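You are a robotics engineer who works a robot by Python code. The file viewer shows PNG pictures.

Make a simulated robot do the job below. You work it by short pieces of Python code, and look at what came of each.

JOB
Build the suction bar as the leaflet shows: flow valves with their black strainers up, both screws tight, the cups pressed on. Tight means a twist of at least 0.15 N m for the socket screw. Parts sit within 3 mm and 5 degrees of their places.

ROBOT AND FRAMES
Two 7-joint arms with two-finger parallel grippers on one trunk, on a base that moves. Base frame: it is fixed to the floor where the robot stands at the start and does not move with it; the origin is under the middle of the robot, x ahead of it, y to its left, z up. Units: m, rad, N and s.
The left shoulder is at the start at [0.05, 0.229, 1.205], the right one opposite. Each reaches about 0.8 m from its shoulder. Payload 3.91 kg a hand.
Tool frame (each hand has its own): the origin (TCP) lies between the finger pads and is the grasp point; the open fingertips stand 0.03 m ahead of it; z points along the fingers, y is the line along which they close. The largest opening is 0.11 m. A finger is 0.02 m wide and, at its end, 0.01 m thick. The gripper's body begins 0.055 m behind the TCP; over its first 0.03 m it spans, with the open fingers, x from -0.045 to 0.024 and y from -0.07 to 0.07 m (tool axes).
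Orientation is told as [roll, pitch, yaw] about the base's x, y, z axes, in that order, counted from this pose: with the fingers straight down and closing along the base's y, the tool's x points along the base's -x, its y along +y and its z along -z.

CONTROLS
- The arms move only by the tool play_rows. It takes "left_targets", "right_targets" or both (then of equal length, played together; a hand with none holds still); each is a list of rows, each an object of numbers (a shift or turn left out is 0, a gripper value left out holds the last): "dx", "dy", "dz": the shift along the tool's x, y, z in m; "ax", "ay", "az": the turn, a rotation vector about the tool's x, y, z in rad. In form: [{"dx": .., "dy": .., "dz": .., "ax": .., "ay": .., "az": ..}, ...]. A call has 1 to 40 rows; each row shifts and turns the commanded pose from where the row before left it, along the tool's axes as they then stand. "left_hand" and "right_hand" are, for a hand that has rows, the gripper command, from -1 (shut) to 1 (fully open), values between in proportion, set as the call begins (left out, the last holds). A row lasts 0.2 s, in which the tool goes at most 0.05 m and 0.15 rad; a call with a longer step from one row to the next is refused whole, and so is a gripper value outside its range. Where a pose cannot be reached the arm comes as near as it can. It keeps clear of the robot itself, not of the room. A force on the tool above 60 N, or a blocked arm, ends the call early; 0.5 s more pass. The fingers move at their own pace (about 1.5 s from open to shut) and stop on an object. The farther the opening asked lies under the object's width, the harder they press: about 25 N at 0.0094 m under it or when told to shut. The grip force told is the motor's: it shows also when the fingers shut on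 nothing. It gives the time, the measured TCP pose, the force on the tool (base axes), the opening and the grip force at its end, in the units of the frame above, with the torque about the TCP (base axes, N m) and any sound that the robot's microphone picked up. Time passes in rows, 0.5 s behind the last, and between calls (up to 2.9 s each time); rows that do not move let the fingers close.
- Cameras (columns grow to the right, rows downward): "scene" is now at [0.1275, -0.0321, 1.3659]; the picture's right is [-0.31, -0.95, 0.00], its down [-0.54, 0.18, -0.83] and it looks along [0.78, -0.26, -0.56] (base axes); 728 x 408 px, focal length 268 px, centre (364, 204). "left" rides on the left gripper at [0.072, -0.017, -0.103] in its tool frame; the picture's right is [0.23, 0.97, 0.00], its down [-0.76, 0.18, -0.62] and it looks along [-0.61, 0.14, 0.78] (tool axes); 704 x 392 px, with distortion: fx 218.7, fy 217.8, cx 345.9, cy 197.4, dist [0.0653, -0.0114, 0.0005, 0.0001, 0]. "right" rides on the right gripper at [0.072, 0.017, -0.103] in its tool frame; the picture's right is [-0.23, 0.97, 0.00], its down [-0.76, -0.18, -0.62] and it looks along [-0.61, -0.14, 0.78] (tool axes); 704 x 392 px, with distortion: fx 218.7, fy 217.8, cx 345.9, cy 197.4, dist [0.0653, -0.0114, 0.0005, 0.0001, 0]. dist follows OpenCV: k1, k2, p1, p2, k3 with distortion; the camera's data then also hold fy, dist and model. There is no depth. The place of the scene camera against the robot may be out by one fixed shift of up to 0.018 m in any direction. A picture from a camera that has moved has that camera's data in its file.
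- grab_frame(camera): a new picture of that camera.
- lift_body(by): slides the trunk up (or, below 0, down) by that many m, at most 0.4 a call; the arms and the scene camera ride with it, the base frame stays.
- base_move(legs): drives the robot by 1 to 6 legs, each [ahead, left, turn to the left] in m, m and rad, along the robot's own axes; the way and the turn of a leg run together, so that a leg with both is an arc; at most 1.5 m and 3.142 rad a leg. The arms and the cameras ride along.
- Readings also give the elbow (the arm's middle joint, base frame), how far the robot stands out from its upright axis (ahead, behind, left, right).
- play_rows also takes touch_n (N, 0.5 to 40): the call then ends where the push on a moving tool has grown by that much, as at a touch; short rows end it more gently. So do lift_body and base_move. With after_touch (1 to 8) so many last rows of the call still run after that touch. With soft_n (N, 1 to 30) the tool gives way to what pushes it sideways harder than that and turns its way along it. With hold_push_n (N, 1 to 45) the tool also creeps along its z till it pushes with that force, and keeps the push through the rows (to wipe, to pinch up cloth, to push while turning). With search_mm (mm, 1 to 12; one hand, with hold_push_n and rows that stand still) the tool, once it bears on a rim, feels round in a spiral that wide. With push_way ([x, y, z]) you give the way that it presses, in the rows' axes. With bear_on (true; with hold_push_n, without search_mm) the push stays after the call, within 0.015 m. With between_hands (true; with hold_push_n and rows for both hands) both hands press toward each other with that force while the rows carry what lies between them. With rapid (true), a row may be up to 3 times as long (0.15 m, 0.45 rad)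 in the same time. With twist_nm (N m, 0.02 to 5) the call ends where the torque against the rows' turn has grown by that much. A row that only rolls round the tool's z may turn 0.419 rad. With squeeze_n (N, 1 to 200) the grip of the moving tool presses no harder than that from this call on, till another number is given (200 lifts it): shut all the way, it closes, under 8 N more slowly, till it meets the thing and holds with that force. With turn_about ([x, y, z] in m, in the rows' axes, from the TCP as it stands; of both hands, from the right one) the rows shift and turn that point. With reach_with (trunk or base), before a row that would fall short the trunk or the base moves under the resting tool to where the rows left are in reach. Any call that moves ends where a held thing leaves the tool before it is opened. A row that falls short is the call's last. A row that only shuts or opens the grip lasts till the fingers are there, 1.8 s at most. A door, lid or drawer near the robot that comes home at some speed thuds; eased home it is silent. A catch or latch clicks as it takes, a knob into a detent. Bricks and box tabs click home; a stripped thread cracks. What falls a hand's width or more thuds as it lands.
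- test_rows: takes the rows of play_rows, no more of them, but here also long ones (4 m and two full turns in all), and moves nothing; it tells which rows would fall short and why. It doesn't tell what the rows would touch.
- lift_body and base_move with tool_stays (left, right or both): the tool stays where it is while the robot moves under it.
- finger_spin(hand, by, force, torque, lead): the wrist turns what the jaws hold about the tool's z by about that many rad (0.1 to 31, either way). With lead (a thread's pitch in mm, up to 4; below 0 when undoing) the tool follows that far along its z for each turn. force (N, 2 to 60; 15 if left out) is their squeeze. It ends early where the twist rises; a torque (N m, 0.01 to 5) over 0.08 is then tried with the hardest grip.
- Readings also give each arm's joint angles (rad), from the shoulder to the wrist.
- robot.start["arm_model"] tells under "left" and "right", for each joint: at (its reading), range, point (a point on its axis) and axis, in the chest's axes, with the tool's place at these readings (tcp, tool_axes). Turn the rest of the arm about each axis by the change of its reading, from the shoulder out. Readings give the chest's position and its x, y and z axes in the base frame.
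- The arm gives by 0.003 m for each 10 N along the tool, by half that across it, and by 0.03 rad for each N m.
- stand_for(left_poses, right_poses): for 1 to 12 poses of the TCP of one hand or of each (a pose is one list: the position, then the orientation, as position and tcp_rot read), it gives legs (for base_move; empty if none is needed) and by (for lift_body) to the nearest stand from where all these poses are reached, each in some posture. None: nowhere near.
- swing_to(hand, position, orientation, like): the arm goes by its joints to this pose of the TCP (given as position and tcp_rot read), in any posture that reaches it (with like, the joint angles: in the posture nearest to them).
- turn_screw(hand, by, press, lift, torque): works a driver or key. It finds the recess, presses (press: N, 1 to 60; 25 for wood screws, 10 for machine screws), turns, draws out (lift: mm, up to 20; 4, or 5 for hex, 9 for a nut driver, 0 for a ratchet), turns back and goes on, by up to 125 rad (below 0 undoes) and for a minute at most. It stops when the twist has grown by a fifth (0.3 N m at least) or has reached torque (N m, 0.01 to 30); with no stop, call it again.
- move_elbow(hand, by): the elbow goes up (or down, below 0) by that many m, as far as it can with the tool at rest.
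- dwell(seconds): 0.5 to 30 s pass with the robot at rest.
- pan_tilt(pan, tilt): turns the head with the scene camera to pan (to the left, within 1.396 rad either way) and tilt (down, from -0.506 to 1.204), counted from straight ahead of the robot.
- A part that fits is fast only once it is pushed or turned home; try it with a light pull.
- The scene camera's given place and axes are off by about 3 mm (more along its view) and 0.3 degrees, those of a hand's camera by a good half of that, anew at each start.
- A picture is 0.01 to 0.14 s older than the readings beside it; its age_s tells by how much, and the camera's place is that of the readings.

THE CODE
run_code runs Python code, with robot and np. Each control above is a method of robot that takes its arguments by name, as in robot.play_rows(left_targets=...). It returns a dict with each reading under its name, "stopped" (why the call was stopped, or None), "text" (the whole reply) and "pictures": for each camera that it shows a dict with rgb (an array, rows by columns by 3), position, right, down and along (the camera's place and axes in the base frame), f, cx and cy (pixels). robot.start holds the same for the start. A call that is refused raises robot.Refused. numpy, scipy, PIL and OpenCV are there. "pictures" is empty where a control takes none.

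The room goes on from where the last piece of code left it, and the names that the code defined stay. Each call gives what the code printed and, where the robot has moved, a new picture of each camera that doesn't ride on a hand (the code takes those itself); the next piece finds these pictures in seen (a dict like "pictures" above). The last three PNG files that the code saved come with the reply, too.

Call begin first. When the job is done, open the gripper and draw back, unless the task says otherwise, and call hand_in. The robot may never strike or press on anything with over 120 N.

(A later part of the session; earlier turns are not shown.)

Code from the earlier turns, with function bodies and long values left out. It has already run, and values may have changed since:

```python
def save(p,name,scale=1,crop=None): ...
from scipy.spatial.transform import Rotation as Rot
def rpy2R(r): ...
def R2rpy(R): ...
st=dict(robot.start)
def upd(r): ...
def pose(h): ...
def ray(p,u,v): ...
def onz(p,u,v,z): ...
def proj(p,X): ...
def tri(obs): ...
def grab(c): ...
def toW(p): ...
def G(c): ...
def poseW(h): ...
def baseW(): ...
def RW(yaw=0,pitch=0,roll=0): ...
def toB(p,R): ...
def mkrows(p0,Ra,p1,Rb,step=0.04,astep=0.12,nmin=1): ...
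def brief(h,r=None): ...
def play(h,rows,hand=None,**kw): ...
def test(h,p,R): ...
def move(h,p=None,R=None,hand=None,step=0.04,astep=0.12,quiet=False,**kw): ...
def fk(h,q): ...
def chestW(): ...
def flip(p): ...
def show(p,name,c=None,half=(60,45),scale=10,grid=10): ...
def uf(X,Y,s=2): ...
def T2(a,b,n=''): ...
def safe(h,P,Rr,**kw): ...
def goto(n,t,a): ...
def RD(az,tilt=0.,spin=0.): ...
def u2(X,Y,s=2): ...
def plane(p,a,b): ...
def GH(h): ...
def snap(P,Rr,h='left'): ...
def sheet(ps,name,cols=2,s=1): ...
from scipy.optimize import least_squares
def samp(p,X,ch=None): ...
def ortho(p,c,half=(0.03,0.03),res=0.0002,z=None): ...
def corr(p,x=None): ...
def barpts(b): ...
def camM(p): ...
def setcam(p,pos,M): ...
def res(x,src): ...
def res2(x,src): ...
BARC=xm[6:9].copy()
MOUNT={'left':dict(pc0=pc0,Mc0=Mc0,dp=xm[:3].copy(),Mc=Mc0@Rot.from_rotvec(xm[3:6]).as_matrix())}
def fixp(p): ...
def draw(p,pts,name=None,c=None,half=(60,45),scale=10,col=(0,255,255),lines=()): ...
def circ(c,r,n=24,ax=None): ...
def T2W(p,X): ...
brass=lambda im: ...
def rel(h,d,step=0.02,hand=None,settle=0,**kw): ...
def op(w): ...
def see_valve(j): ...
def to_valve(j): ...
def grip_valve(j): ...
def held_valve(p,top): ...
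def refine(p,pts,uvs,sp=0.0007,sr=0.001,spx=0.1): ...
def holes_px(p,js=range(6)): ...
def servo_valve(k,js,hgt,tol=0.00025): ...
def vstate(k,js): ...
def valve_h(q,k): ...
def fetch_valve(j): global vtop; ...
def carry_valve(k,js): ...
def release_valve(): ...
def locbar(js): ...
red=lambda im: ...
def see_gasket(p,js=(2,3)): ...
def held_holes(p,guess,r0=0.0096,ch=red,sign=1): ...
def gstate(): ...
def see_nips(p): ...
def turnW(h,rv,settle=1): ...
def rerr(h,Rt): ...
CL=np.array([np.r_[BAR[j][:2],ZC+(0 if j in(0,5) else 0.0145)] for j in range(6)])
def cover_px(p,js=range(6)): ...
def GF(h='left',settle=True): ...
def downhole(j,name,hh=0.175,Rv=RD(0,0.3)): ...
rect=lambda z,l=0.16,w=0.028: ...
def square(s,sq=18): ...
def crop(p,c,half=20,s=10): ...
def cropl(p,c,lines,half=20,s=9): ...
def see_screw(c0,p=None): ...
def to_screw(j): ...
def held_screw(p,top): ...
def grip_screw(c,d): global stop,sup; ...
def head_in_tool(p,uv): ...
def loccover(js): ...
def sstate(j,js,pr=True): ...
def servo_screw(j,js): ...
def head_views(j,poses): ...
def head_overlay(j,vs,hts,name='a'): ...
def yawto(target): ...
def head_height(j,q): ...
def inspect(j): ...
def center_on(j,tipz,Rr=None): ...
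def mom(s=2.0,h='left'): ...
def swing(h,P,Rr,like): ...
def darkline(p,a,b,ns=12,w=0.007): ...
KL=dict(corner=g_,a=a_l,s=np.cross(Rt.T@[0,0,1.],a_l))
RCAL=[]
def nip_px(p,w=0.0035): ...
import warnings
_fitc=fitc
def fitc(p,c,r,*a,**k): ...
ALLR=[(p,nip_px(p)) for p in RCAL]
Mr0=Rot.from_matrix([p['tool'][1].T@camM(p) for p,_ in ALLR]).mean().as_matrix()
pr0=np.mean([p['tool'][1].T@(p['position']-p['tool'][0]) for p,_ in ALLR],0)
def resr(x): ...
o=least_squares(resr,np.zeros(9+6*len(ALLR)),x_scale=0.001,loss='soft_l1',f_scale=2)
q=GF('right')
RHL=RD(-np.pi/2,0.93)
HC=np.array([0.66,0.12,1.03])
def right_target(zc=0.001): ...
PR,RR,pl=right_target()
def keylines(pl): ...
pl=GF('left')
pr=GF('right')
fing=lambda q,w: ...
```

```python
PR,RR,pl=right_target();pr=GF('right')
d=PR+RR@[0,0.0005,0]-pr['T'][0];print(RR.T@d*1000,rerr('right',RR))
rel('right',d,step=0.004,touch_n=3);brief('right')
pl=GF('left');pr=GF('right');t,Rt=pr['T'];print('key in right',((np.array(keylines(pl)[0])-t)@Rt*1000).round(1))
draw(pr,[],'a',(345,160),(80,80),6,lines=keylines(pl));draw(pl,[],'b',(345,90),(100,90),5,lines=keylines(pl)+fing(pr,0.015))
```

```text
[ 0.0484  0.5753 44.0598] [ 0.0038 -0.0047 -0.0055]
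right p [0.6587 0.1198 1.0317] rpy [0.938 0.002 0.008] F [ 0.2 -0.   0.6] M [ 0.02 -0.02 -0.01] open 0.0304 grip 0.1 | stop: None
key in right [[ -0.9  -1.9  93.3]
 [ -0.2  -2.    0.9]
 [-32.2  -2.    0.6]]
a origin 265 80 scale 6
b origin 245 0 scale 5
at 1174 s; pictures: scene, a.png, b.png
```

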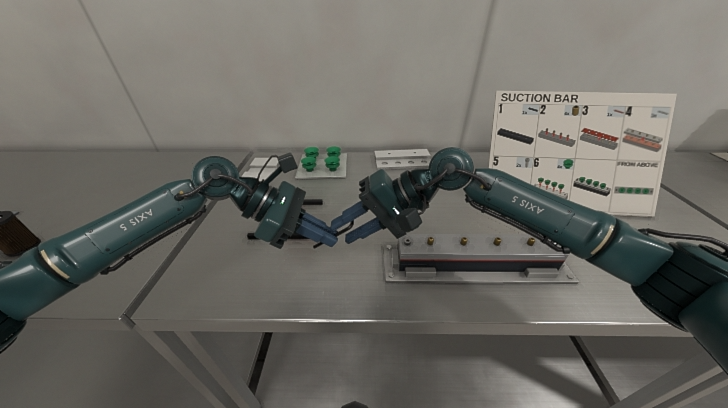

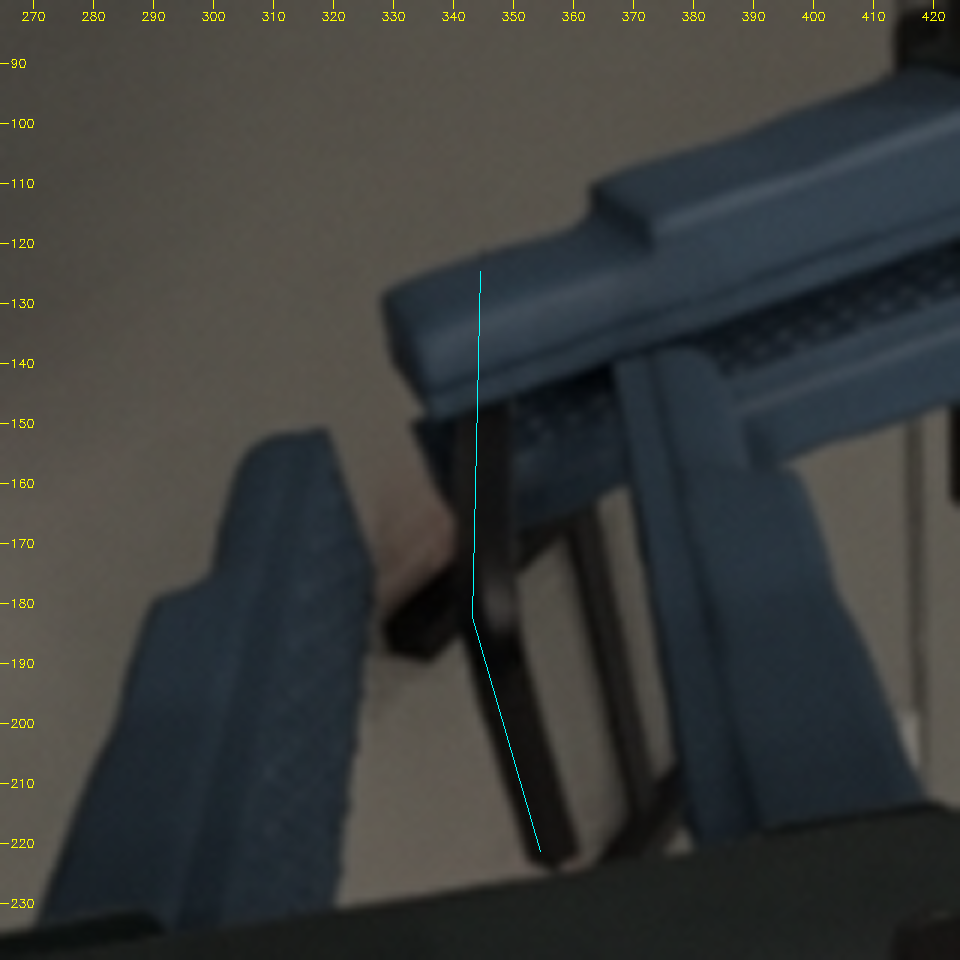

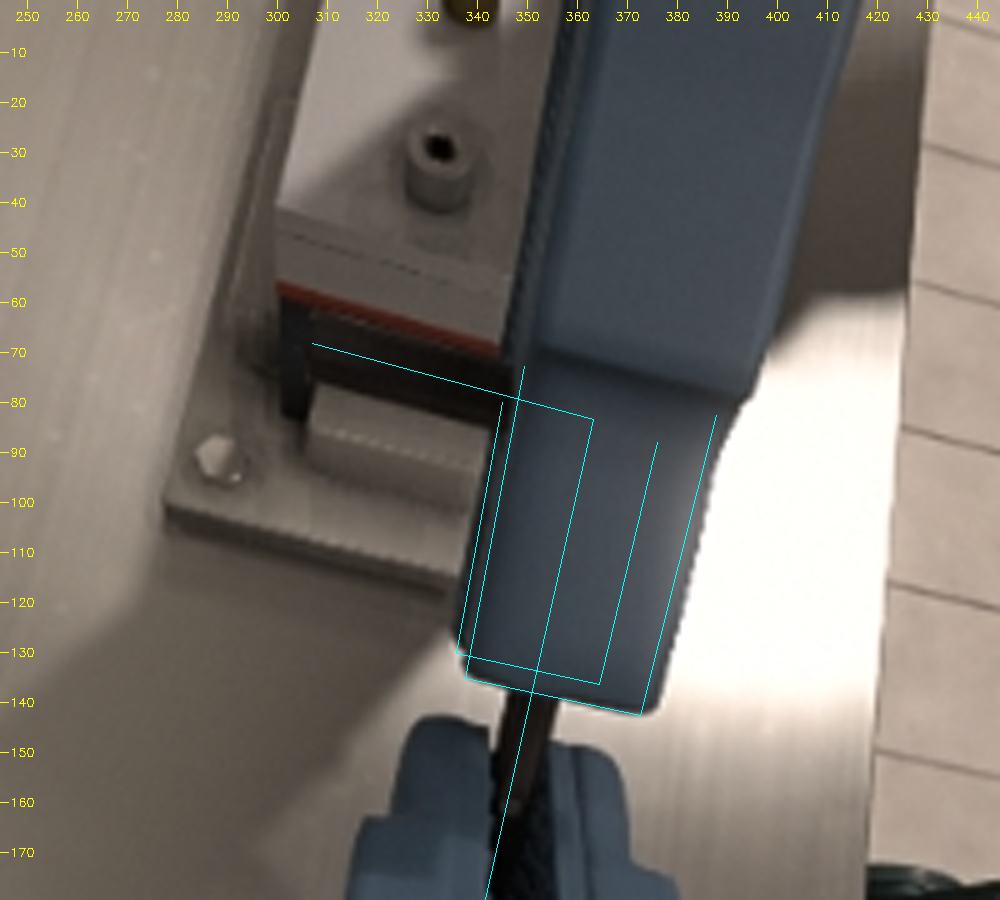

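```python
rel('right',RR@[0,-0.0006,0])
play('right',[{}]*8,hand=-1,squeeze_n=200);brief('right');brief('left')
assert 0.003<st['right_opening']<0.008
pl=GF('left');pr=GF('right');HAND_REL=(pr['T'][1].T@(pl['T'][0]-pr['T'][0]),pr['T'][1].T@pl['T'][1]);print(HAND_REL)
play('left',[{}]*4,hand=op(0.03));brief('right')
rel('left',-poseW('left')[1][:,2]*0.04,step=0.005)
pl=GF('left');pr=GF('right')
kr=lambda q:[T2W(q,[[0,0,0.0933],[0,0,0.001],[-0.032,0,0.001]])]
draw(pr,[],'a',(345,160),(80,80),6,lines=kr(pr));draw(pl,[],'b',(345,110),(100,100),5,lines=kr(pr)+fing(pr,0.003))
```

```text
right p [0.6588 0.1202 1.0311] rpy [ 0.941 -0.001  0.009] F [-0.2  1.1  0.8] M [0.04 0.01 0.01] open 0.0053 grip 25.1 | stop: None
left p [0.6584 0.1761 1.0144] rpy [0.001 0.929 1.571] F [ 0.3 -1.3 -0.7] M [0.04 0.   0.01] open 0.0062 grip 18.7 | stop: None
(array([0.0003, 0.0188, 0.0541]), array([[ 0.0045,  1.    ,  0.0087],
       [ 0.2938,  0.007 , -0.9558],
       [-0.9558,  0.0068, -0.2938]]))
right p [0.6588 0.1201 1.0309] rpy [ 0.939 -0.001  0.009] F [-0.1 -0.   0.1] M [-0.02 -0.02  0.03] open 0.0053 grip 25.2 | stop: None
a origin 265 80 scale 6
b origin 245 10 scale 5
at 1182 s; pictures: scene, a.png, b.png
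```

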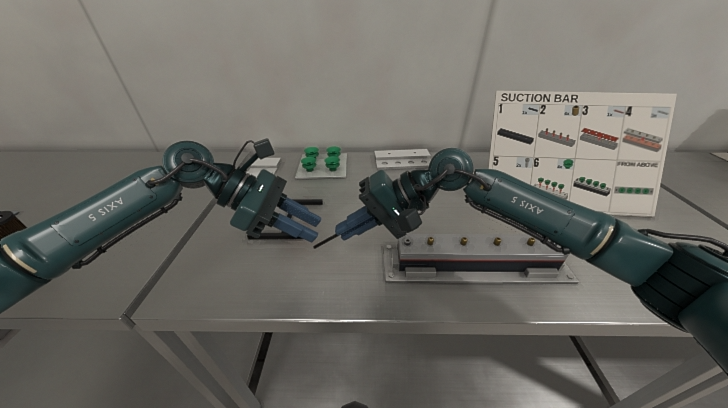

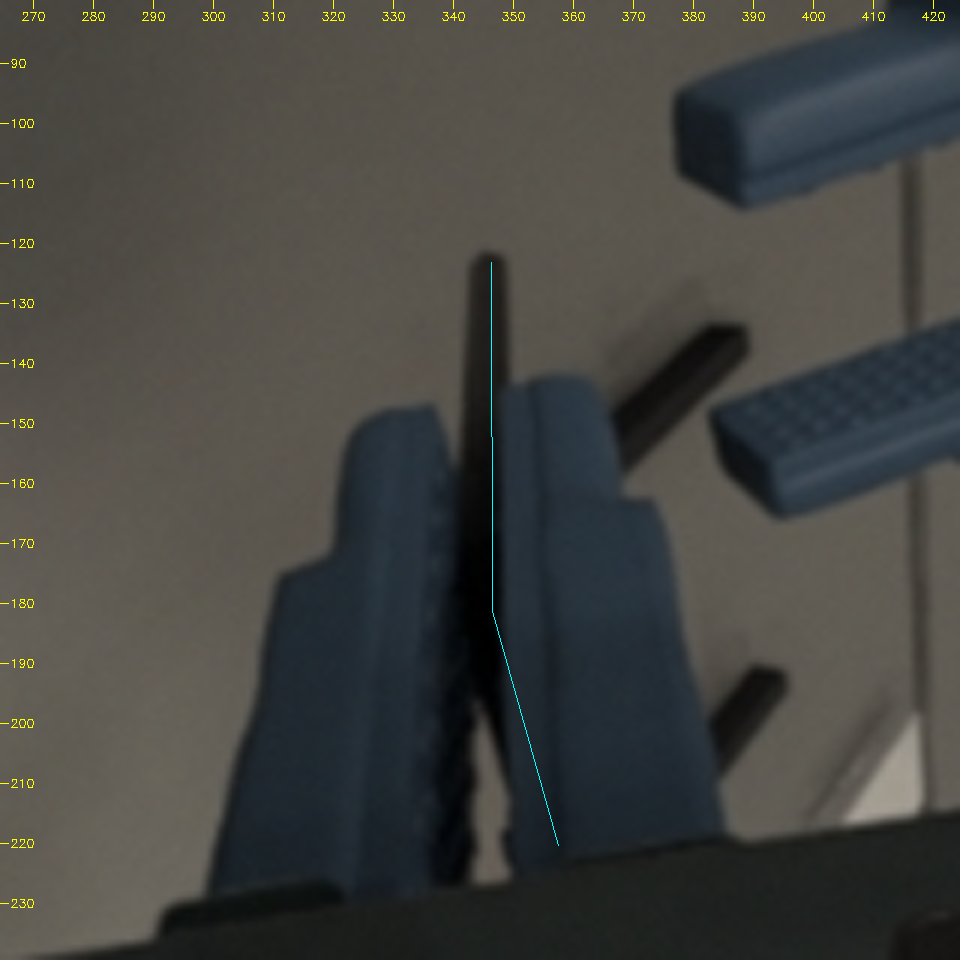

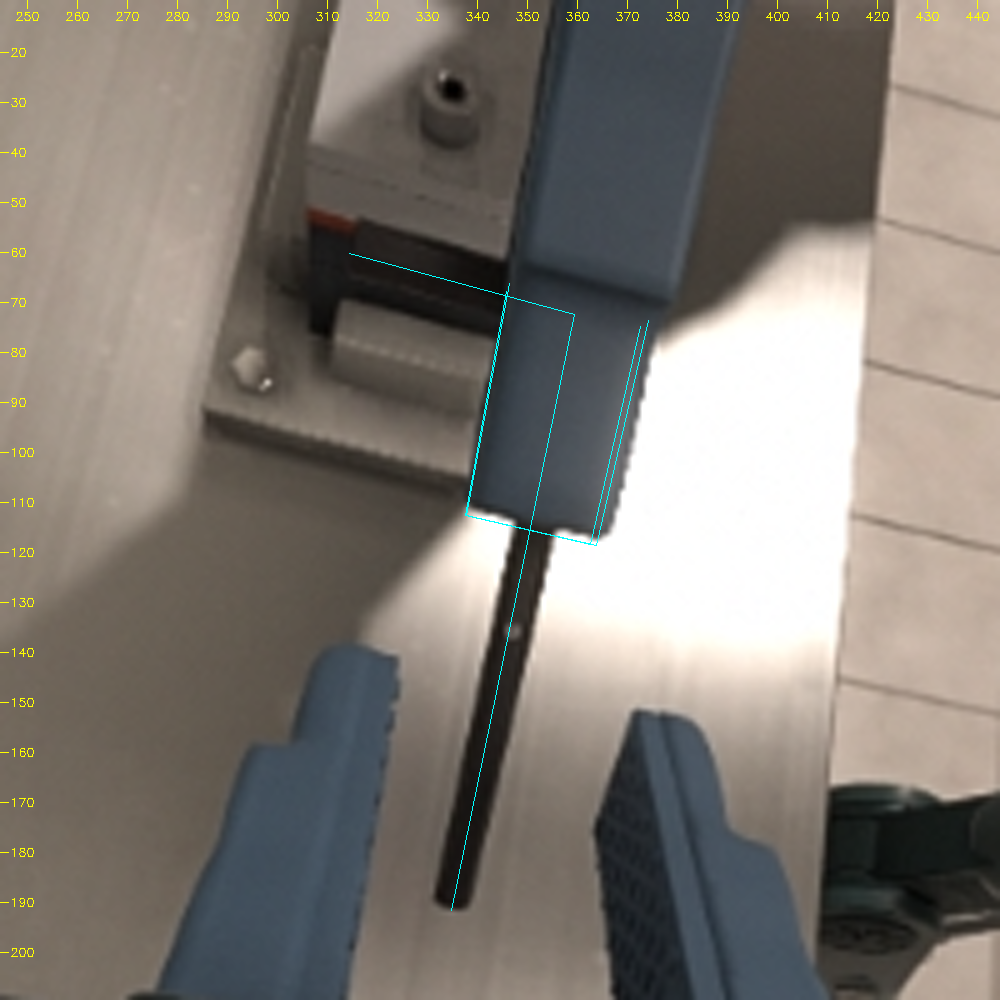

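```python
KT=np.array([-0.0003,0,0.093])
safe('left',[0.68,0.25,1.04],RD(-np.pi/2,1.1),hand=1)
RT=RD(np.pi/2,0)
safe('right',[0.67,0.06,1.11],RD(np.pi/2,0.3,-0.6),step=0.02,astep=0.08)
safe('right',CL[0]+[0,0,0.035]-RT@KT,RT,step=0.02,astep=0.08);print(st['right_joint angles'])
safe('left',[0.69,0.16,1.0],RD(-np.pi/2,1.25))
def locR():
    p=GF('right');ob=nip_px(p)
    if ob: p=refine(p,[CL[j] for j in ob],list(ob.values()),spx=0.2)
    p['n']=list(ob);return p
def aim(j,hz):
    for it in range(4):
        q=locR();o_=T2W(q,KT)[0]-CL[j]-[0,-0.0002,0.008];print(q['n'],(o_*1000).round(2),rerr('right',RT))
        if np.hypot(*o_[:2])<0.0006 and abs(o_[2]-hz)<0.001: break
        rel('right',[-o_[0]*0.8,-o_[1]*0.8,hz-o_[2]],step=0.004,touch_n=4)
    return q
q=aim(0,0.006)
pl=GF('left');draw(pl,[],'b',CL[0]+[0,0,0.015],(40,40),11,lines=kr(q)+[circ(CL[0]+[0,0,0.008],0.0065)]);draw(q,[],'a',(345,125),(40,40),11,lines=[circ(CL[0]+[0,0,0.008],0.0065)])
```

```text
left p [0.6805 0.2497 1.0409] rpy [-0.002  1.107  1.572] F [ 0.7 -0.4  0.1] M [0.04 0.   0.  ] open 0.0931 grip 0.7 | stop: None
right p [0.6699 0.0589 1.1098] rpy [ 0.169  0.253 -0.948] F [-0.4  0.4  0.1] M [ 0.01 -0.01  0.01] open 0.0053 grip 24.6 | stop: None
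right p [0.6848 0.014  1.0897] rpy [ 0.003 -0.007 -1.573] F [-0.5 -0.2 -0.9] M [0.02 0.02 0.03] open 0.0053 grip 25.1 | stop: None
[1.71, 0.414, -1.504, 1.463, -1.463, 1.71, -0.504]
left p [0.6909 0.1598 0.9983] rpy [0.    1.246 1.566] F [-0.5 -0.7 -0.5] M [ 0.03 -0.01  0.02] open 0.1101 grip 0.0 | stop: None
[1, 2] [ 0.74  0.41 26.94] [0.007  0.003  0.0002]
[1, 2] [1.28 1.5  5.26] [0.007  0.003  0.0002]
[1, 2] [-2.65 -2.26  6.5 ] [0.007  0.003  0.0022]
[1, 2] [ 1.71 -2.13  6.2 ] [0.007  0.003  0.0002]
b origin 315 43 scale 11
a origin 305 85 scale 11
at 1196 s; pictures: scene, b.png, a.png
```

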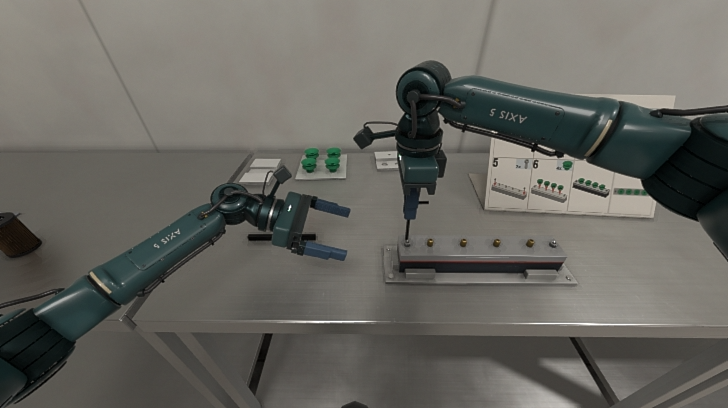

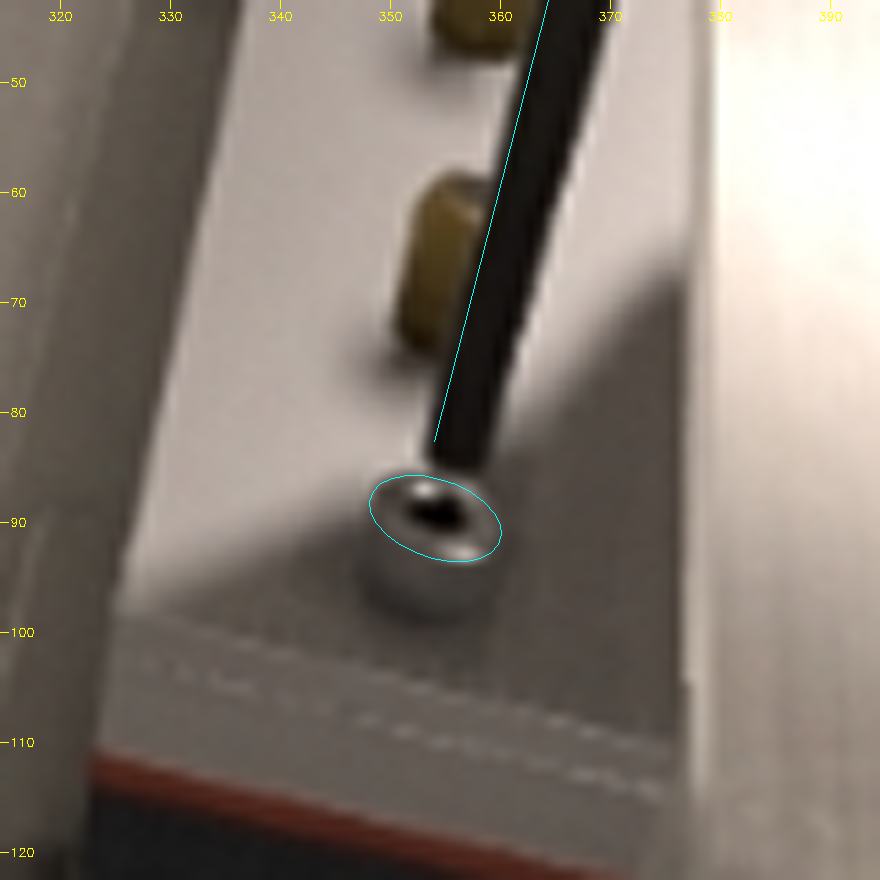

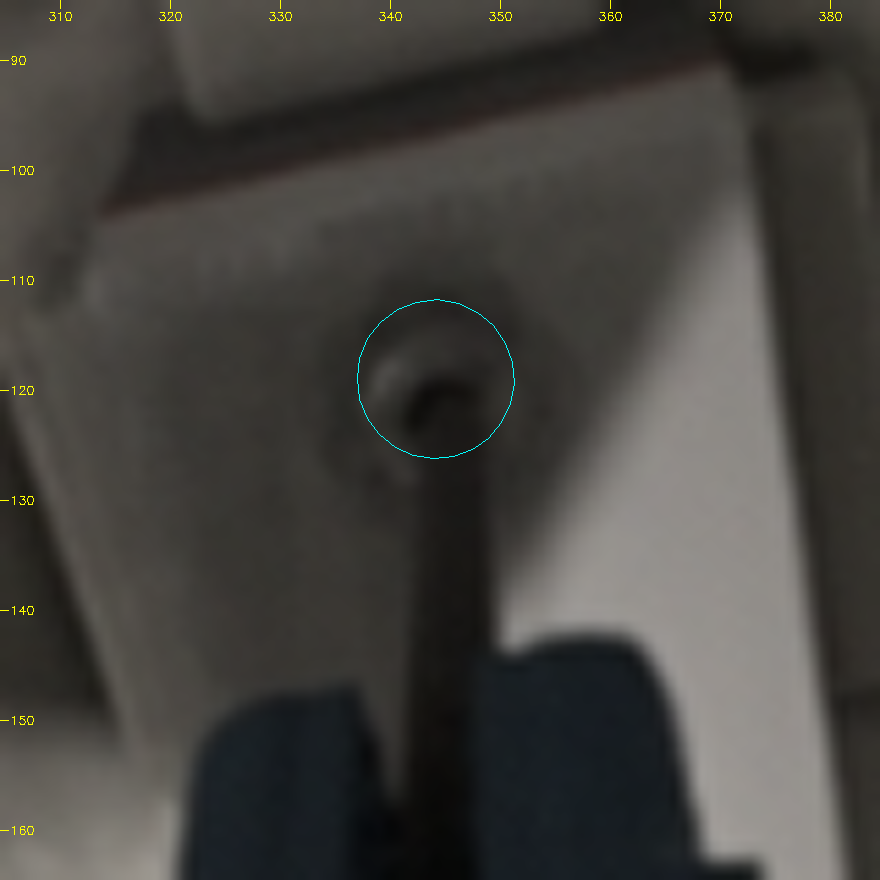

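```python
def aim(j,hz):
    for it in range(5):
        q=GF('right');o_=T2W(q,KT)[0]-CL[j]-[0,-0.0002,0.008];print((o_*1000).round(2),rerr('right',RT))
        if np.hypot(*o_[:2])<0.0006 and abs(o_[2]-hz)<0.001: break
        rel('right',[-o_[0]*0.7,-o_[1]*0.7,hz-o_[2]],step=0.004,touch_n=4)
    return q
q=aim(0,0.005)
pl=GF('left');draw(pl,[],'b',CL[0]+[0,0,0.015],(30,30),13,lines=kr(q)+[circ(CL[0]+[0,0,0.008],0.0065)]);draw(q,[],'a',(345,125),(30,30),13,lines=[circ(CL[0]+[0,0,0.008],0.0065)])
```

```text
[-0.03  2.65  5.32] [0.007  0.003  0.0002]
[ 0.12 -0.24  5.13] [0.007  0.003  0.0002]
b origin 325 53 scale 13
a origin 315 95 scale 13
at 1198 s; pictures: scene, b.png, a.png
```

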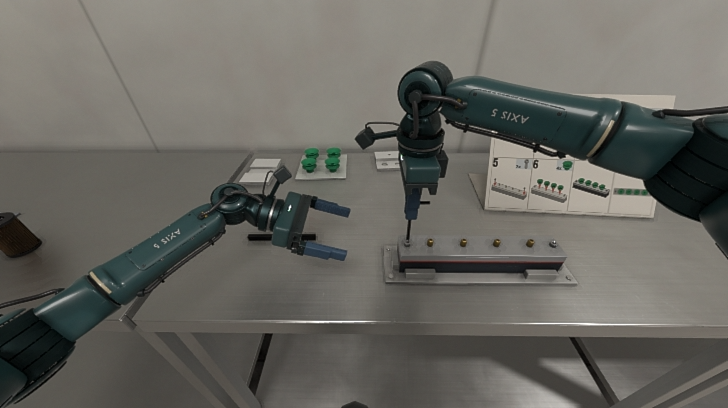

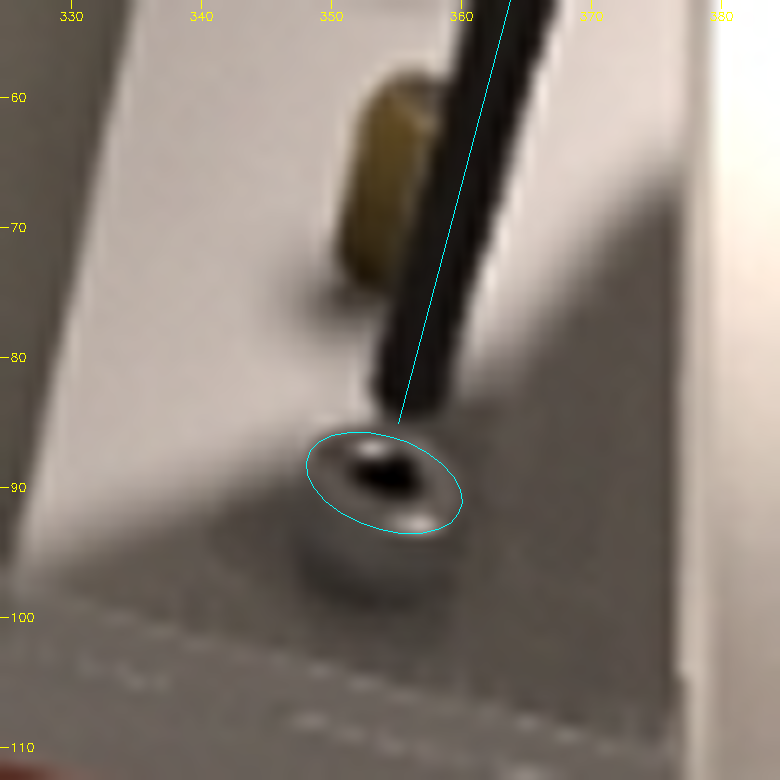

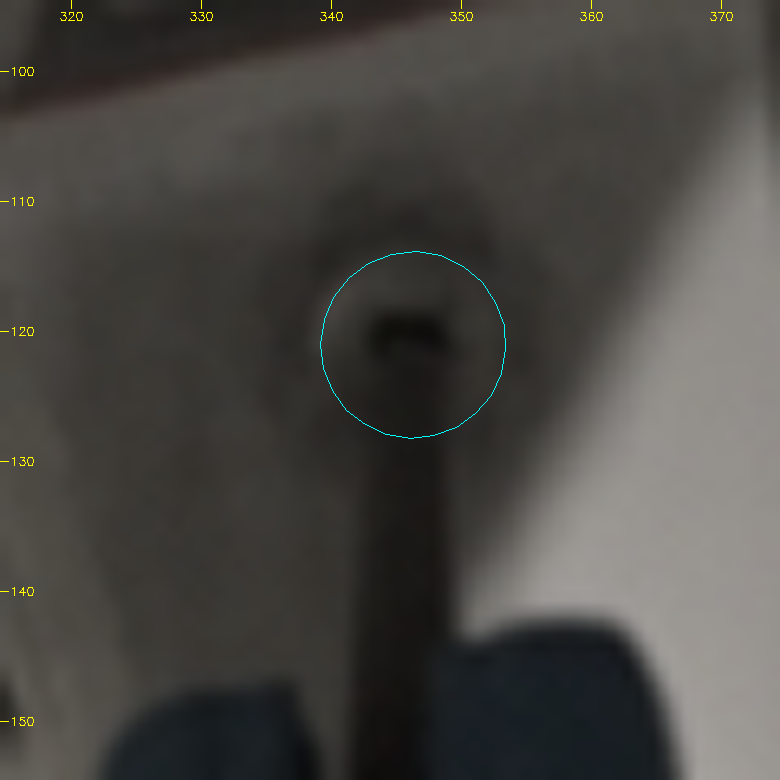

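```python
r=upd(robot.turn_screw(hand='right',by=4.0,press=10,lift=5,torque=0.3));print('\n'.join(r['text'].split('\n')[-7:]));brief('right')
q=GF('right');print((T2W(q,KT)[0]-CL[0]-[0,0,0.008])*1000)
pl=GF('left');draw(pl,[],'b',CL[0]+[0,0,0.03],(50,50),8,lines=kr(q)+[circ(CL[0]+[0,0,0.008],0.0065)]);draw(q,[],'a',(345,150),(60,60),7,lines=kr(q))
```

```text
robot x, y, heading: [0.2061, 0.029, -0.364]
stands out: [0.596, 0.295, 0.474, 0.401]
chest position: [0.2064, 0.0283, 1.1946]
chest axes: [[0.9352, -0.3542, 0.0], [0.3542, 0.9352, 0.0], [0.0, 0.0, 1.0]]
head pan, tilt: [0.002, 0.649]
turned: 3.718
stopped: the grip bears no more twist
right p [0.6876 0.0142 1.0563] rpy [-0.019 -0.011 -2.355] F [ 0.1 -0.5  0.3] M [-0.04 -0.06  0.01] open 0.0053 grip 25.0 | stop: the grip bears no more twist
[ 0.2815  0.2689 -5.8244]
b origin 309 18 scale 8
a origin 285 90 scale 7
at 1258 s; pictures: scene, b.png, a.png
```

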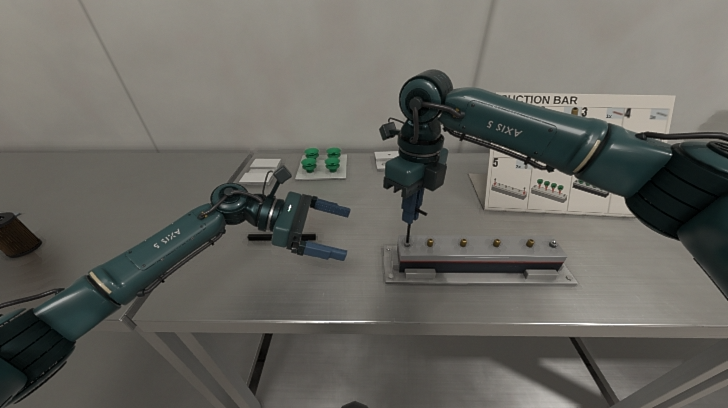

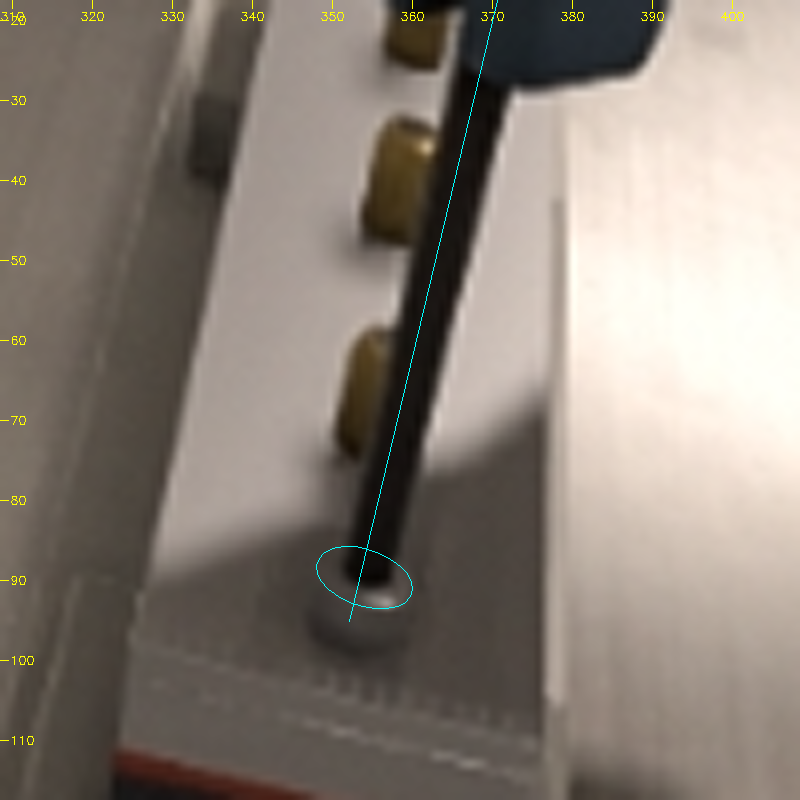

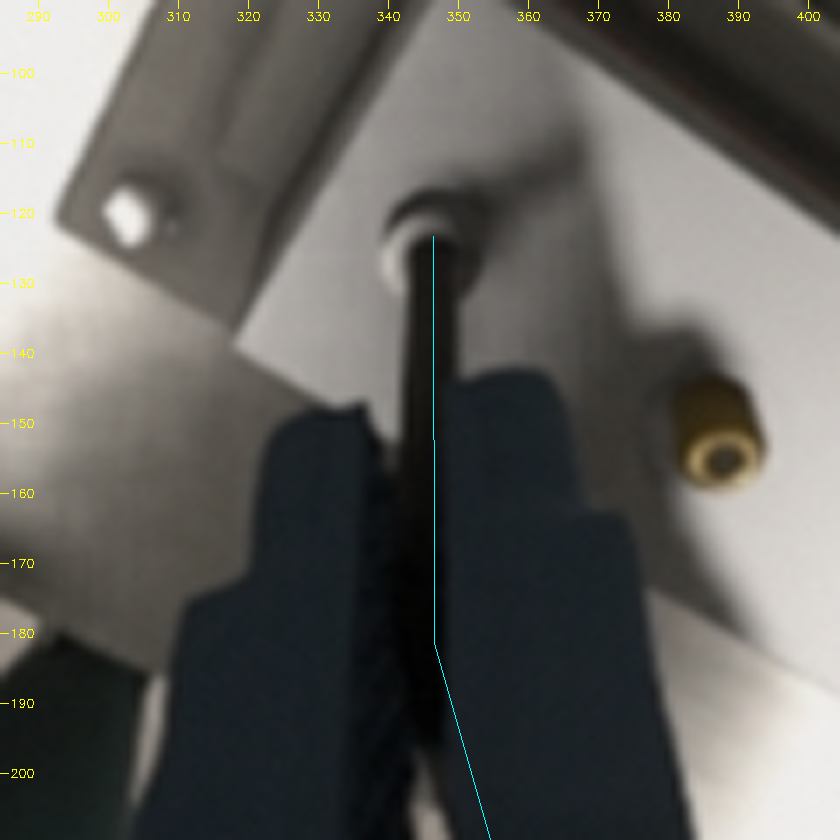

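```python
def mz(h='right',n=4):
    v=[]
    for _ in range(n):
        play(h,[{}]);v.append(st[h+'_moment'][2])
    return float(np.mean(v))
def twist_steps(nmax=16,lim=0.28,da=0.03):
    tot=0
    for k in range(nmax):
        play('right',[{'az':da/2}]*2,turn_about=[float(x) for x in KT]);tot+=da;m0=st['right_moment'][2];m=mz()
        print(k,'yaw',st['right_tcp_rot'][2],'Mz',m0,round(m,3),'open',st['right_opening'],'grip',st['right_gripper_force'],'F',st['right_ft_force'])
        if m>lim or st['right_opening']>0.0075: break
    return tot
print('zero',mz(n=6))
tot=twist_steps()
```

```text
zero 0.008333333333333333
0 yaw -2.747 Mz 0.13 0.13 open 0.0053 grip 24.7 F [0.3, 0.6, 0.2]
1 yaw -2.781 Mz 0.22 0.198 open 0.0058 grip 25.1 F [-1.1, -0.8, 0.5]
2 yaw -2.808 Mz 0.2 0.195 open 0.0058 grip 24.6 F [-0.3, 0.0, 0.3]
3 yaw -2.841 Mz 0.23 0.207 open 0.0059 grip 25.4 F [-0.1, -0.9, -0.5]
4 yaw -2.865 Mz 0.22 0.21 open 0.006 grip 25.5 F [-1.9, 0.1, 0.1]
5 yaw -2.899 Mz 0.25 0.23 open 0.006 grip 25.2 F [-1.4, -0.8, 0.4]
6 yaw -2.93 Mz 0.28 0.237 open 0.006 grip 25.5 F [-2.4, 0.1, -0.1]
7 yaw -2.955 Mz 0.25 0.232 open 0.006 grip 25.2 F [-2.3, 1.0, -1.3]
8 yaw -2.989 Mz 0.26 0.232 open 0.006 grip 25.0 F [-1.5, 1.4, -0.5]
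9 yaw -3.022 Mz 0.26 0.242 open 0.006 grip 25.0 F [-1.5, -0.6, -1.2]
10 yaw -3.049 Mz 0.23 0.215 open 0.0062 grip 25.1 F [-2.9, 1.2, 0.1]
11 yaw -3.074 Mz 0.25 0.228 open 0.0064 grip 25.0 F [-2.2, 1.4, -1.6]
12 yaw -3.106 Mz 0.24 0.225 open 0.0065 grip 24.7 F [-2.1, 0.8, -0.9]
13 yaw -3.141 Mz 0.27 0.28 open 0.0064 grip 24.8 F [-2.0, 1.9, -0.5]
14 yaw 3.117 Mz 0.3 0.27 open 0.0065 grip 25.6 F [-0.9, 0.8, 0.3]
15 yaw 3.085 Mz 0.26 0.27 open 0.0064 grip 25.0 F [-1.9, 0.8, -0.2]
at 1289 s; pictures: scene
```

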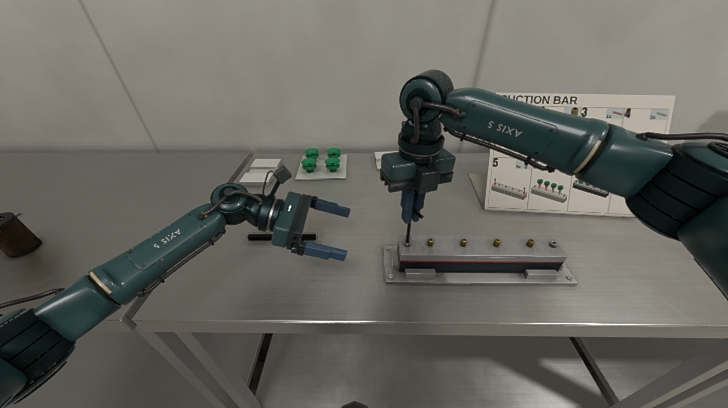

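```python
def unwind():
    for k in range(12):
        if mz(n=2)<0.05: break
        play('right',[{'az':-0.02}],turn_about=[float(x) for x in KT])
    brief('right')
    r=rel('right',[0,0,0.012],step=0.002,touch_n=6);brief('right')
    assert not r['stopped']
    rel('right',[0,0,0.025],step=0.006)
unwind()
safe('right',CL[5]+[0,0,0.045]-RT@KT,RT,step=0.02,astep=0.1);print(st['right_joint angles'])
q=aim(5,0.005)
safe('left',[0.69,0.16,1.08],RD(-np.pi/2,1.2))
draw(q,[],'a',(345,150),(60,60),7,lines=kr(q)+[circ(CL[5]+[0,0,0.008],0.0065)])
```

```text
right p [0.6846 0.0135 1.0557] rpy [-0.009 -0.015 -2.677] F [ 0.3 -1.2  0. ] M [-0.04 -0.01  0.  ] open 0.0057 grip 24.9 | stop: None
right p [0.6866 0.0125 1.0571] rpy [-0.009 -0.015 -2.677] F [-0.   0.4 -0.6] M [-0.05  0.02  0.03] open 0.0057 grip 24.9 | stop: stopped in row 3 (right hand): the force on the tool changed by as much as was asked; the commanded pose now lies on the row's line, as far along as the tool got
Traceback (most recent call last):
  File "code124", line 10, in <module>
    unwind()
    ~~~~~~^^
  File "code124", line 8, in unwind
    assert not r['stopped']
           ^^^^^^^^^^^^^^^^
AssertionError
at 1300 s; pictures: scene
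```

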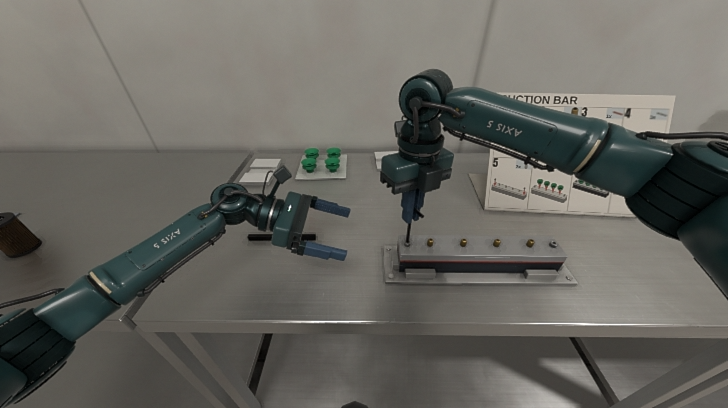

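```python
for k in range(3):
    play('right',[{'az':-0.012}],turn_about=[float(x) for x in KT]);m=mz(n=4);print(round(m,3),st['right_opening'],st['right_ft_force'])
    if m<-0.02: break
for k in range(8):
    rel('right',[0,0,0.0012],settle=2);brief('right')
    if st['right_ft_force'][2]<-7: break
q=GF('right');print((T2W(q,KT)[0]-CL[0]-[0,0,0.008])*1000)
pl=GF('left');draw(pl,[],'b',CL[0]+[0,0,0.03],(50,50),8,lines=kr(q)+[circ(CL[0]+[0,0,0.008],0.0065)])
```

```text
0.028 0.0057 [-0.2, -0.6, -0.3]
0.013 0.0057 [0.1, -0.9, -0.9]
0.028 0.0057 [-0.5, -1.5, -0.4]
right p [0.6865 0.0128 1.0572] rpy [-0.009 -0.013 -2.641] F [-0.  -1.8 -1.6] M [-0.12  0.01 -0.01] open 0.0057 grip 25.0 | stop: None
right p [0.6867 0.0133 1.0587] rpy [-0.011 -0.013 -2.641] F [ 0.5 -1.3 -0.2] M [-0.04  0.    0.  ] open 0.0057 grip 25.7 | stop: None
right p [0.6856 0.0131 1.0596] rpy [-0.011 -0.015 -2.641] F [ 0.5 -1.2 -0.4] M [-0.07  0.03  0.01] open 0.0057 grip 25.1 | stop: None
right p [0.6854 0.0133 1.0601] rpy [-0.014 -0.012 -2.641] F [ 0.4 -0.   0.3] M [0.   0.   0.03] open 0.0057 grip 24.9 | stop: None
right p [0.6866 0.0137 1.0625] rpy [-0.014 -0.012 -2.641] F [-0.4 -0.4 -0.7] M [ 0.   -0.03 -0.01] open 0.0057 grip 25.1 | stop: None
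right p [0.6871 0.014  1.0644] rpy [-0.014 -0.012 -2.641] F [0.2 0.2 0.6] M [ 0.01  0.01 -0.01] open 0.0057 grip 24.7 | stop: None
right p [0.6859 0.0136 1.0661] rpy [-0.014 -0.012 -2.641] F [-0.2 -0.3  0.6] M [0.01 0.   0.02] open 0.0057 grip 25.3 | stop: None
right p [0.6865 0.0126 1.067 ] rpy [-0.014 -0.012 -2.641] F [ 0.1 -0.8 -0.3] M [-0.    0.01 -0.01] open 0.0057 grip 25.2 | stop: None
[ 0.0182 -0.1199  4.0082]
b origin 310 17 scale 8
at 1312 s; pictures: scene, b.png
```

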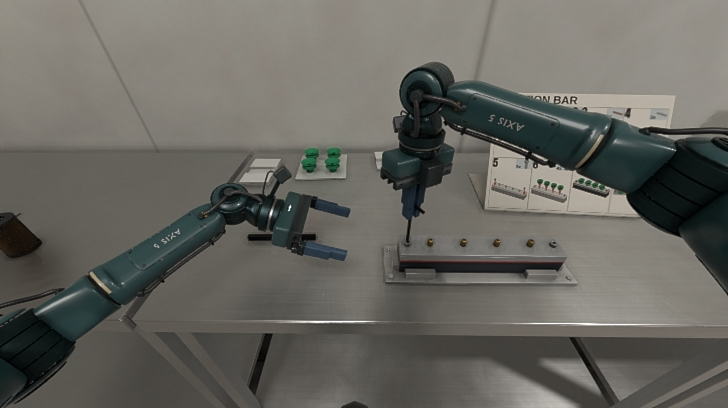

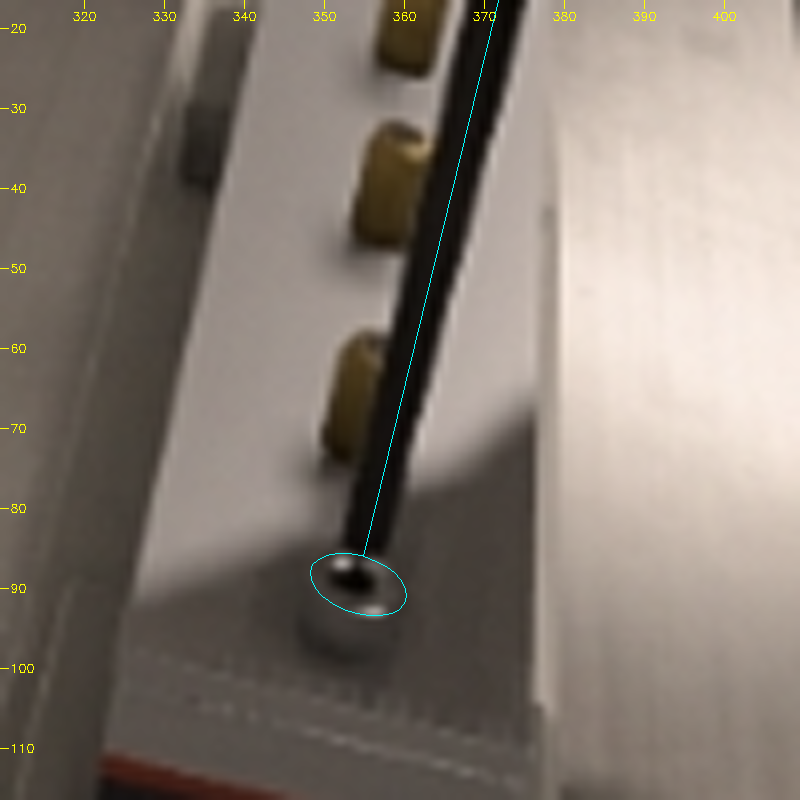

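```python
rel('right',[0,0,0.03],step=0.006)
safe('right',CL[5]+[0,0,0.045]-RT@KT,RT,step=0.02,astep=0.1);print(st['right_joint angles'])
q0=GF('right')
q=aim(5,0.005)
safe('left',[0.69,0.0,1.04],RD(-np.pi/2,1.3))
pl=GF('left');draw(pl,[],'b',CL[5]+[0,0,0.015],(25,25),16,lines=kr(q)+[circ(CL[5]+[0,0,0.008],0.0065)])
draw(q,[],'a',(345,125),(30,30),13,lines=kr(q)+[circ(CL[5]+[0,0,0.008],0.0065)])
```

```text
right p [ 0.6836 -0.2769  1.0972] rpy [-0.006  0.004 -1.562] F [0.2 0.2 0.4] M [-0.01 -0.01 -0.01] open 0.0057 grip 24.7 | stop: None
[1.648, 1.018, -1.377, 1.445, -1.557, 1.836, -1.14]
[ 1.18 -0.19 35.28] [-0.002  -0.005  -0.0048]
[ 0.73 -1.37  5.29] [-0.002  -0.007  -0.0048]
[-0.23 -0.22  5.27] [-0.002  -0.007  -0.0048]
left p [0.6892 0.0005 1.0397] rpy [0.011 1.301 1.579] F [-0.5  1.1 -0.3] M [0.01 0.03 0.01] open 0.1101 grip 0.1 | stop: None
b origin 326 47 scale 16
a origin 315 95 scale 13
at 1323 s; pictures: scene, b.png, a.png
```

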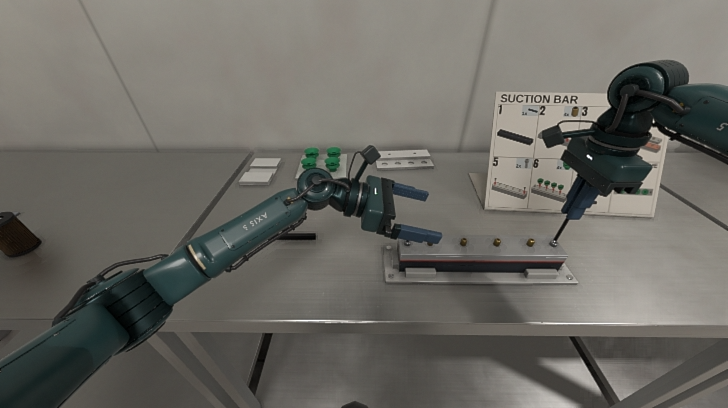

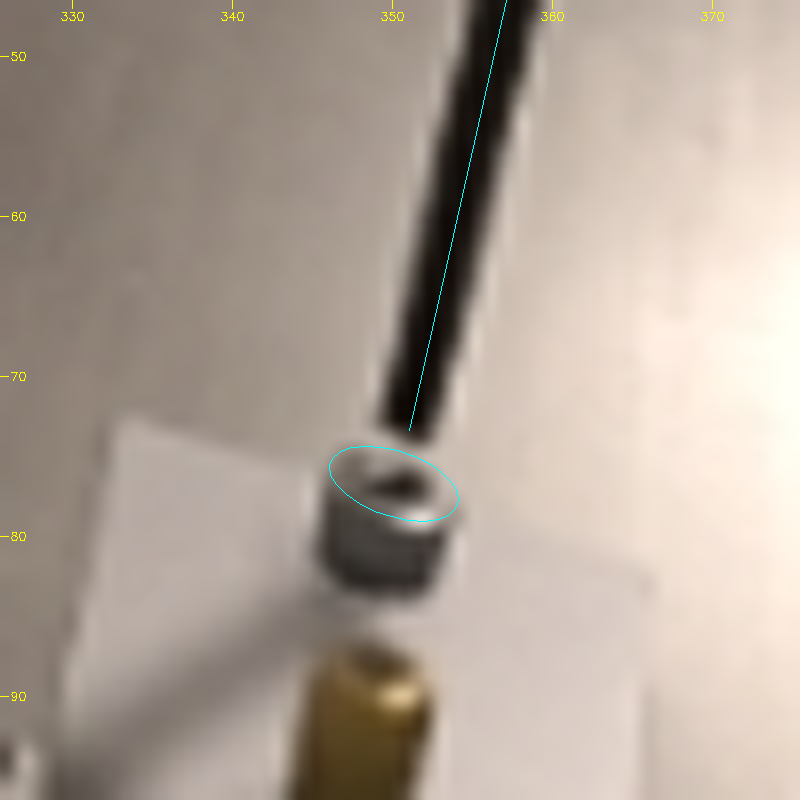

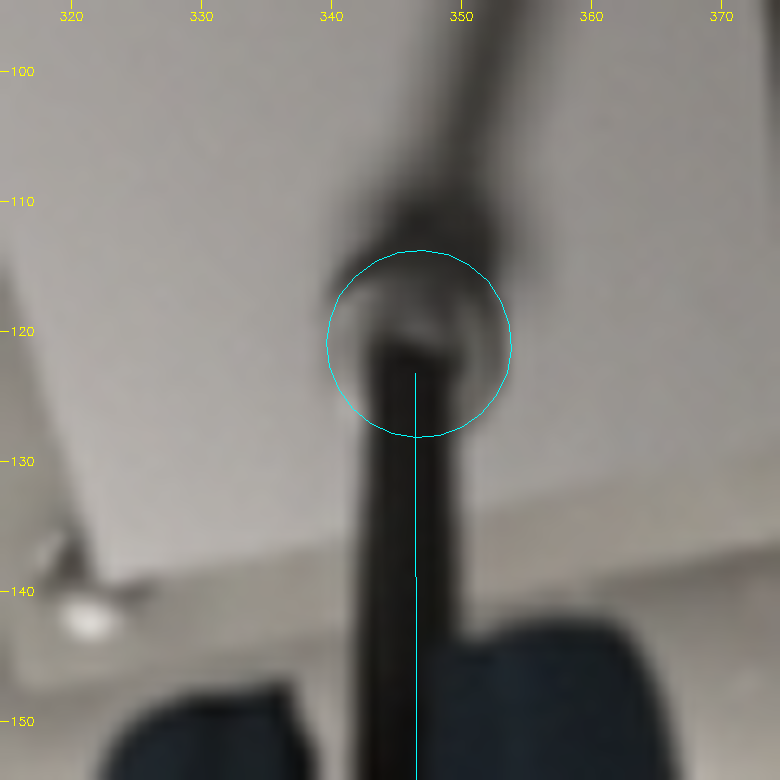

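```python
r=upd(robot.turn_screw(hand='right',by=6.0,press=10,lift=5,torque=0.25));print('\n'.join(r['text'].split('\n')[-3:]));brief('right')
q=GF('right');print((T2W(q,KT)[0]-CL[5]-[0,0,0.008])*1000,st['right_joint angles'])
pl=GF('left');draw(pl,[],'b',CL[5]+[0,0,0.015],(25,25),16,lines=kr(q)+[circ(CL[5]+[0,0,0.008],0.0065)])
```

```text
head pan, tilt: [0.002, 0.649]
turned: 0.087
stopped: the grip bears no more twist
right p [ 0.6834 -0.2772  1.057 ] rpy [-0.002 -0.021  2.866] F [-1.7  0.1  2. ] M [-0.03  0.04  0.01] open 0.0057 grip 25.3 | stop: the grip bears no more twist
[-1.2868  0.6901 -5.5054] [1.405, 1.012, -1.176, 1.468, -1.67, 1.827, 0.71]
b origin 326 47 scale 16
at 1383 s; pictures: scene, b.png
```

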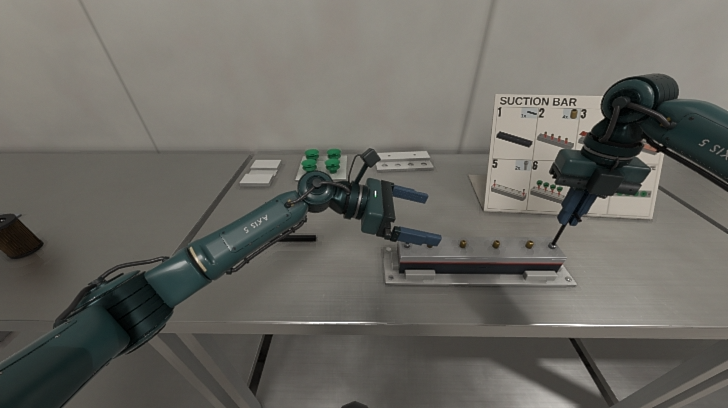

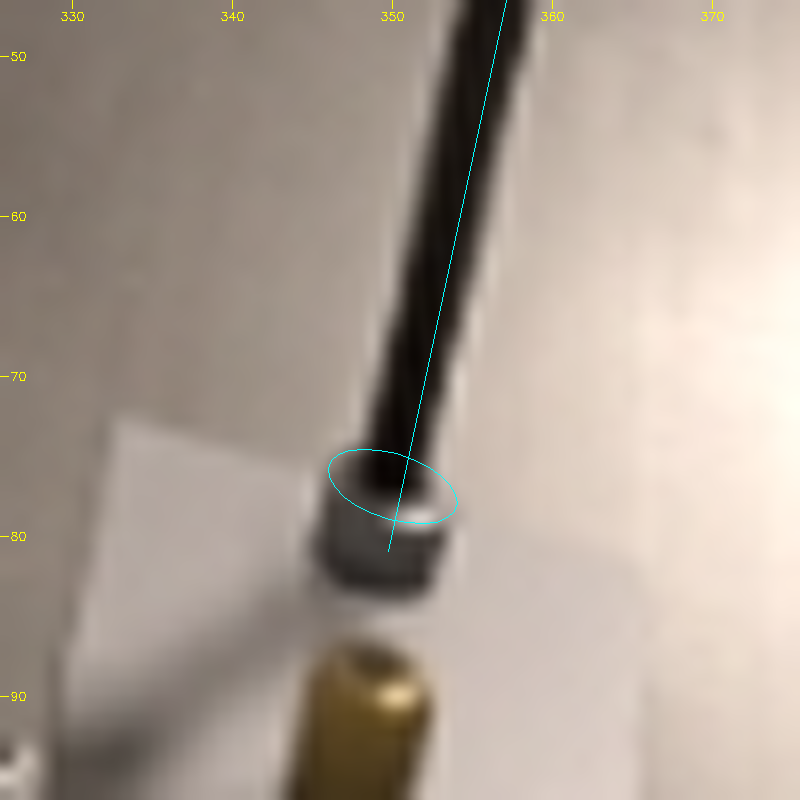

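```python
print('zero',mz(n=6))
tot=twist_steps(nmax=20,lim=0.27)
```

```text
zero 0.01
0 yaw 2.468 Mz -0.02 -0.003 open 0.0057 grip 24.5 F [-0.7, -0.5, 1.6]
1 yaw 2.439 Mz 0.04 0.018 open 0.0057 grip 25.3 F [-1.1, 0.4, -0.3]
2 yaw 2.411 Mz 0.15 0.14 open 0.0057 grip 24.8 F [-1.5, -0.3, 2.5]
3 yaw 2.384 Mz 0.22 0.215 open 0.0058 grip 25.2 F [-2.4, 1.3, 2.2]
4 yaw 2.351 Mz 0.23 0.208 open 0.0059 grip 24.7 F [0.4, 1.4, 3.4]
5 yaw 2.324 Mz 0.26 0.223 open 0.0059 grip 25.4 F [-0.7, 0.1, 2.2]
6 yaw 2.288 Mz 0.26 0.232 open 0.0059 grip 25.5 F [-0.8, 0.6, -0.5]
7 yaw 2.256 Mz 0.3 0.23 open 0.0058 grip 25.0 F [-1.0, 0.5, 0.9]
8 yaw 2.224 Mz 0.3 0.24 open 0.0058 grip 24.9 F [0.1, -0.1, -0.5]
9 yaw 2.2 Mz 0.28 0.203 open 0.0058 grip 25.5 F [-1.1, -1.0, -0.2]
10 yaw 2.166 Mz 0.29 0.235 open 0.006 grip 25.2 F [-0.5, 0.1, 0.6]
11 yaw 2.138 Mz 0.25 0.22 open 0.006 grip 25.1 F [-1.0, -1.6, 2.0]
12 yaw 2.105 Mz 0.28 0.25 open 0.0061 grip 25.5 F [-0.7, -0.4, 2.5]
13 yaw 2.079 Mz 0.28 0.278 open 0.0061 grip 24.6 F [0.5, -0.6, 2.4]
at 1410 s; pictures: scene
```

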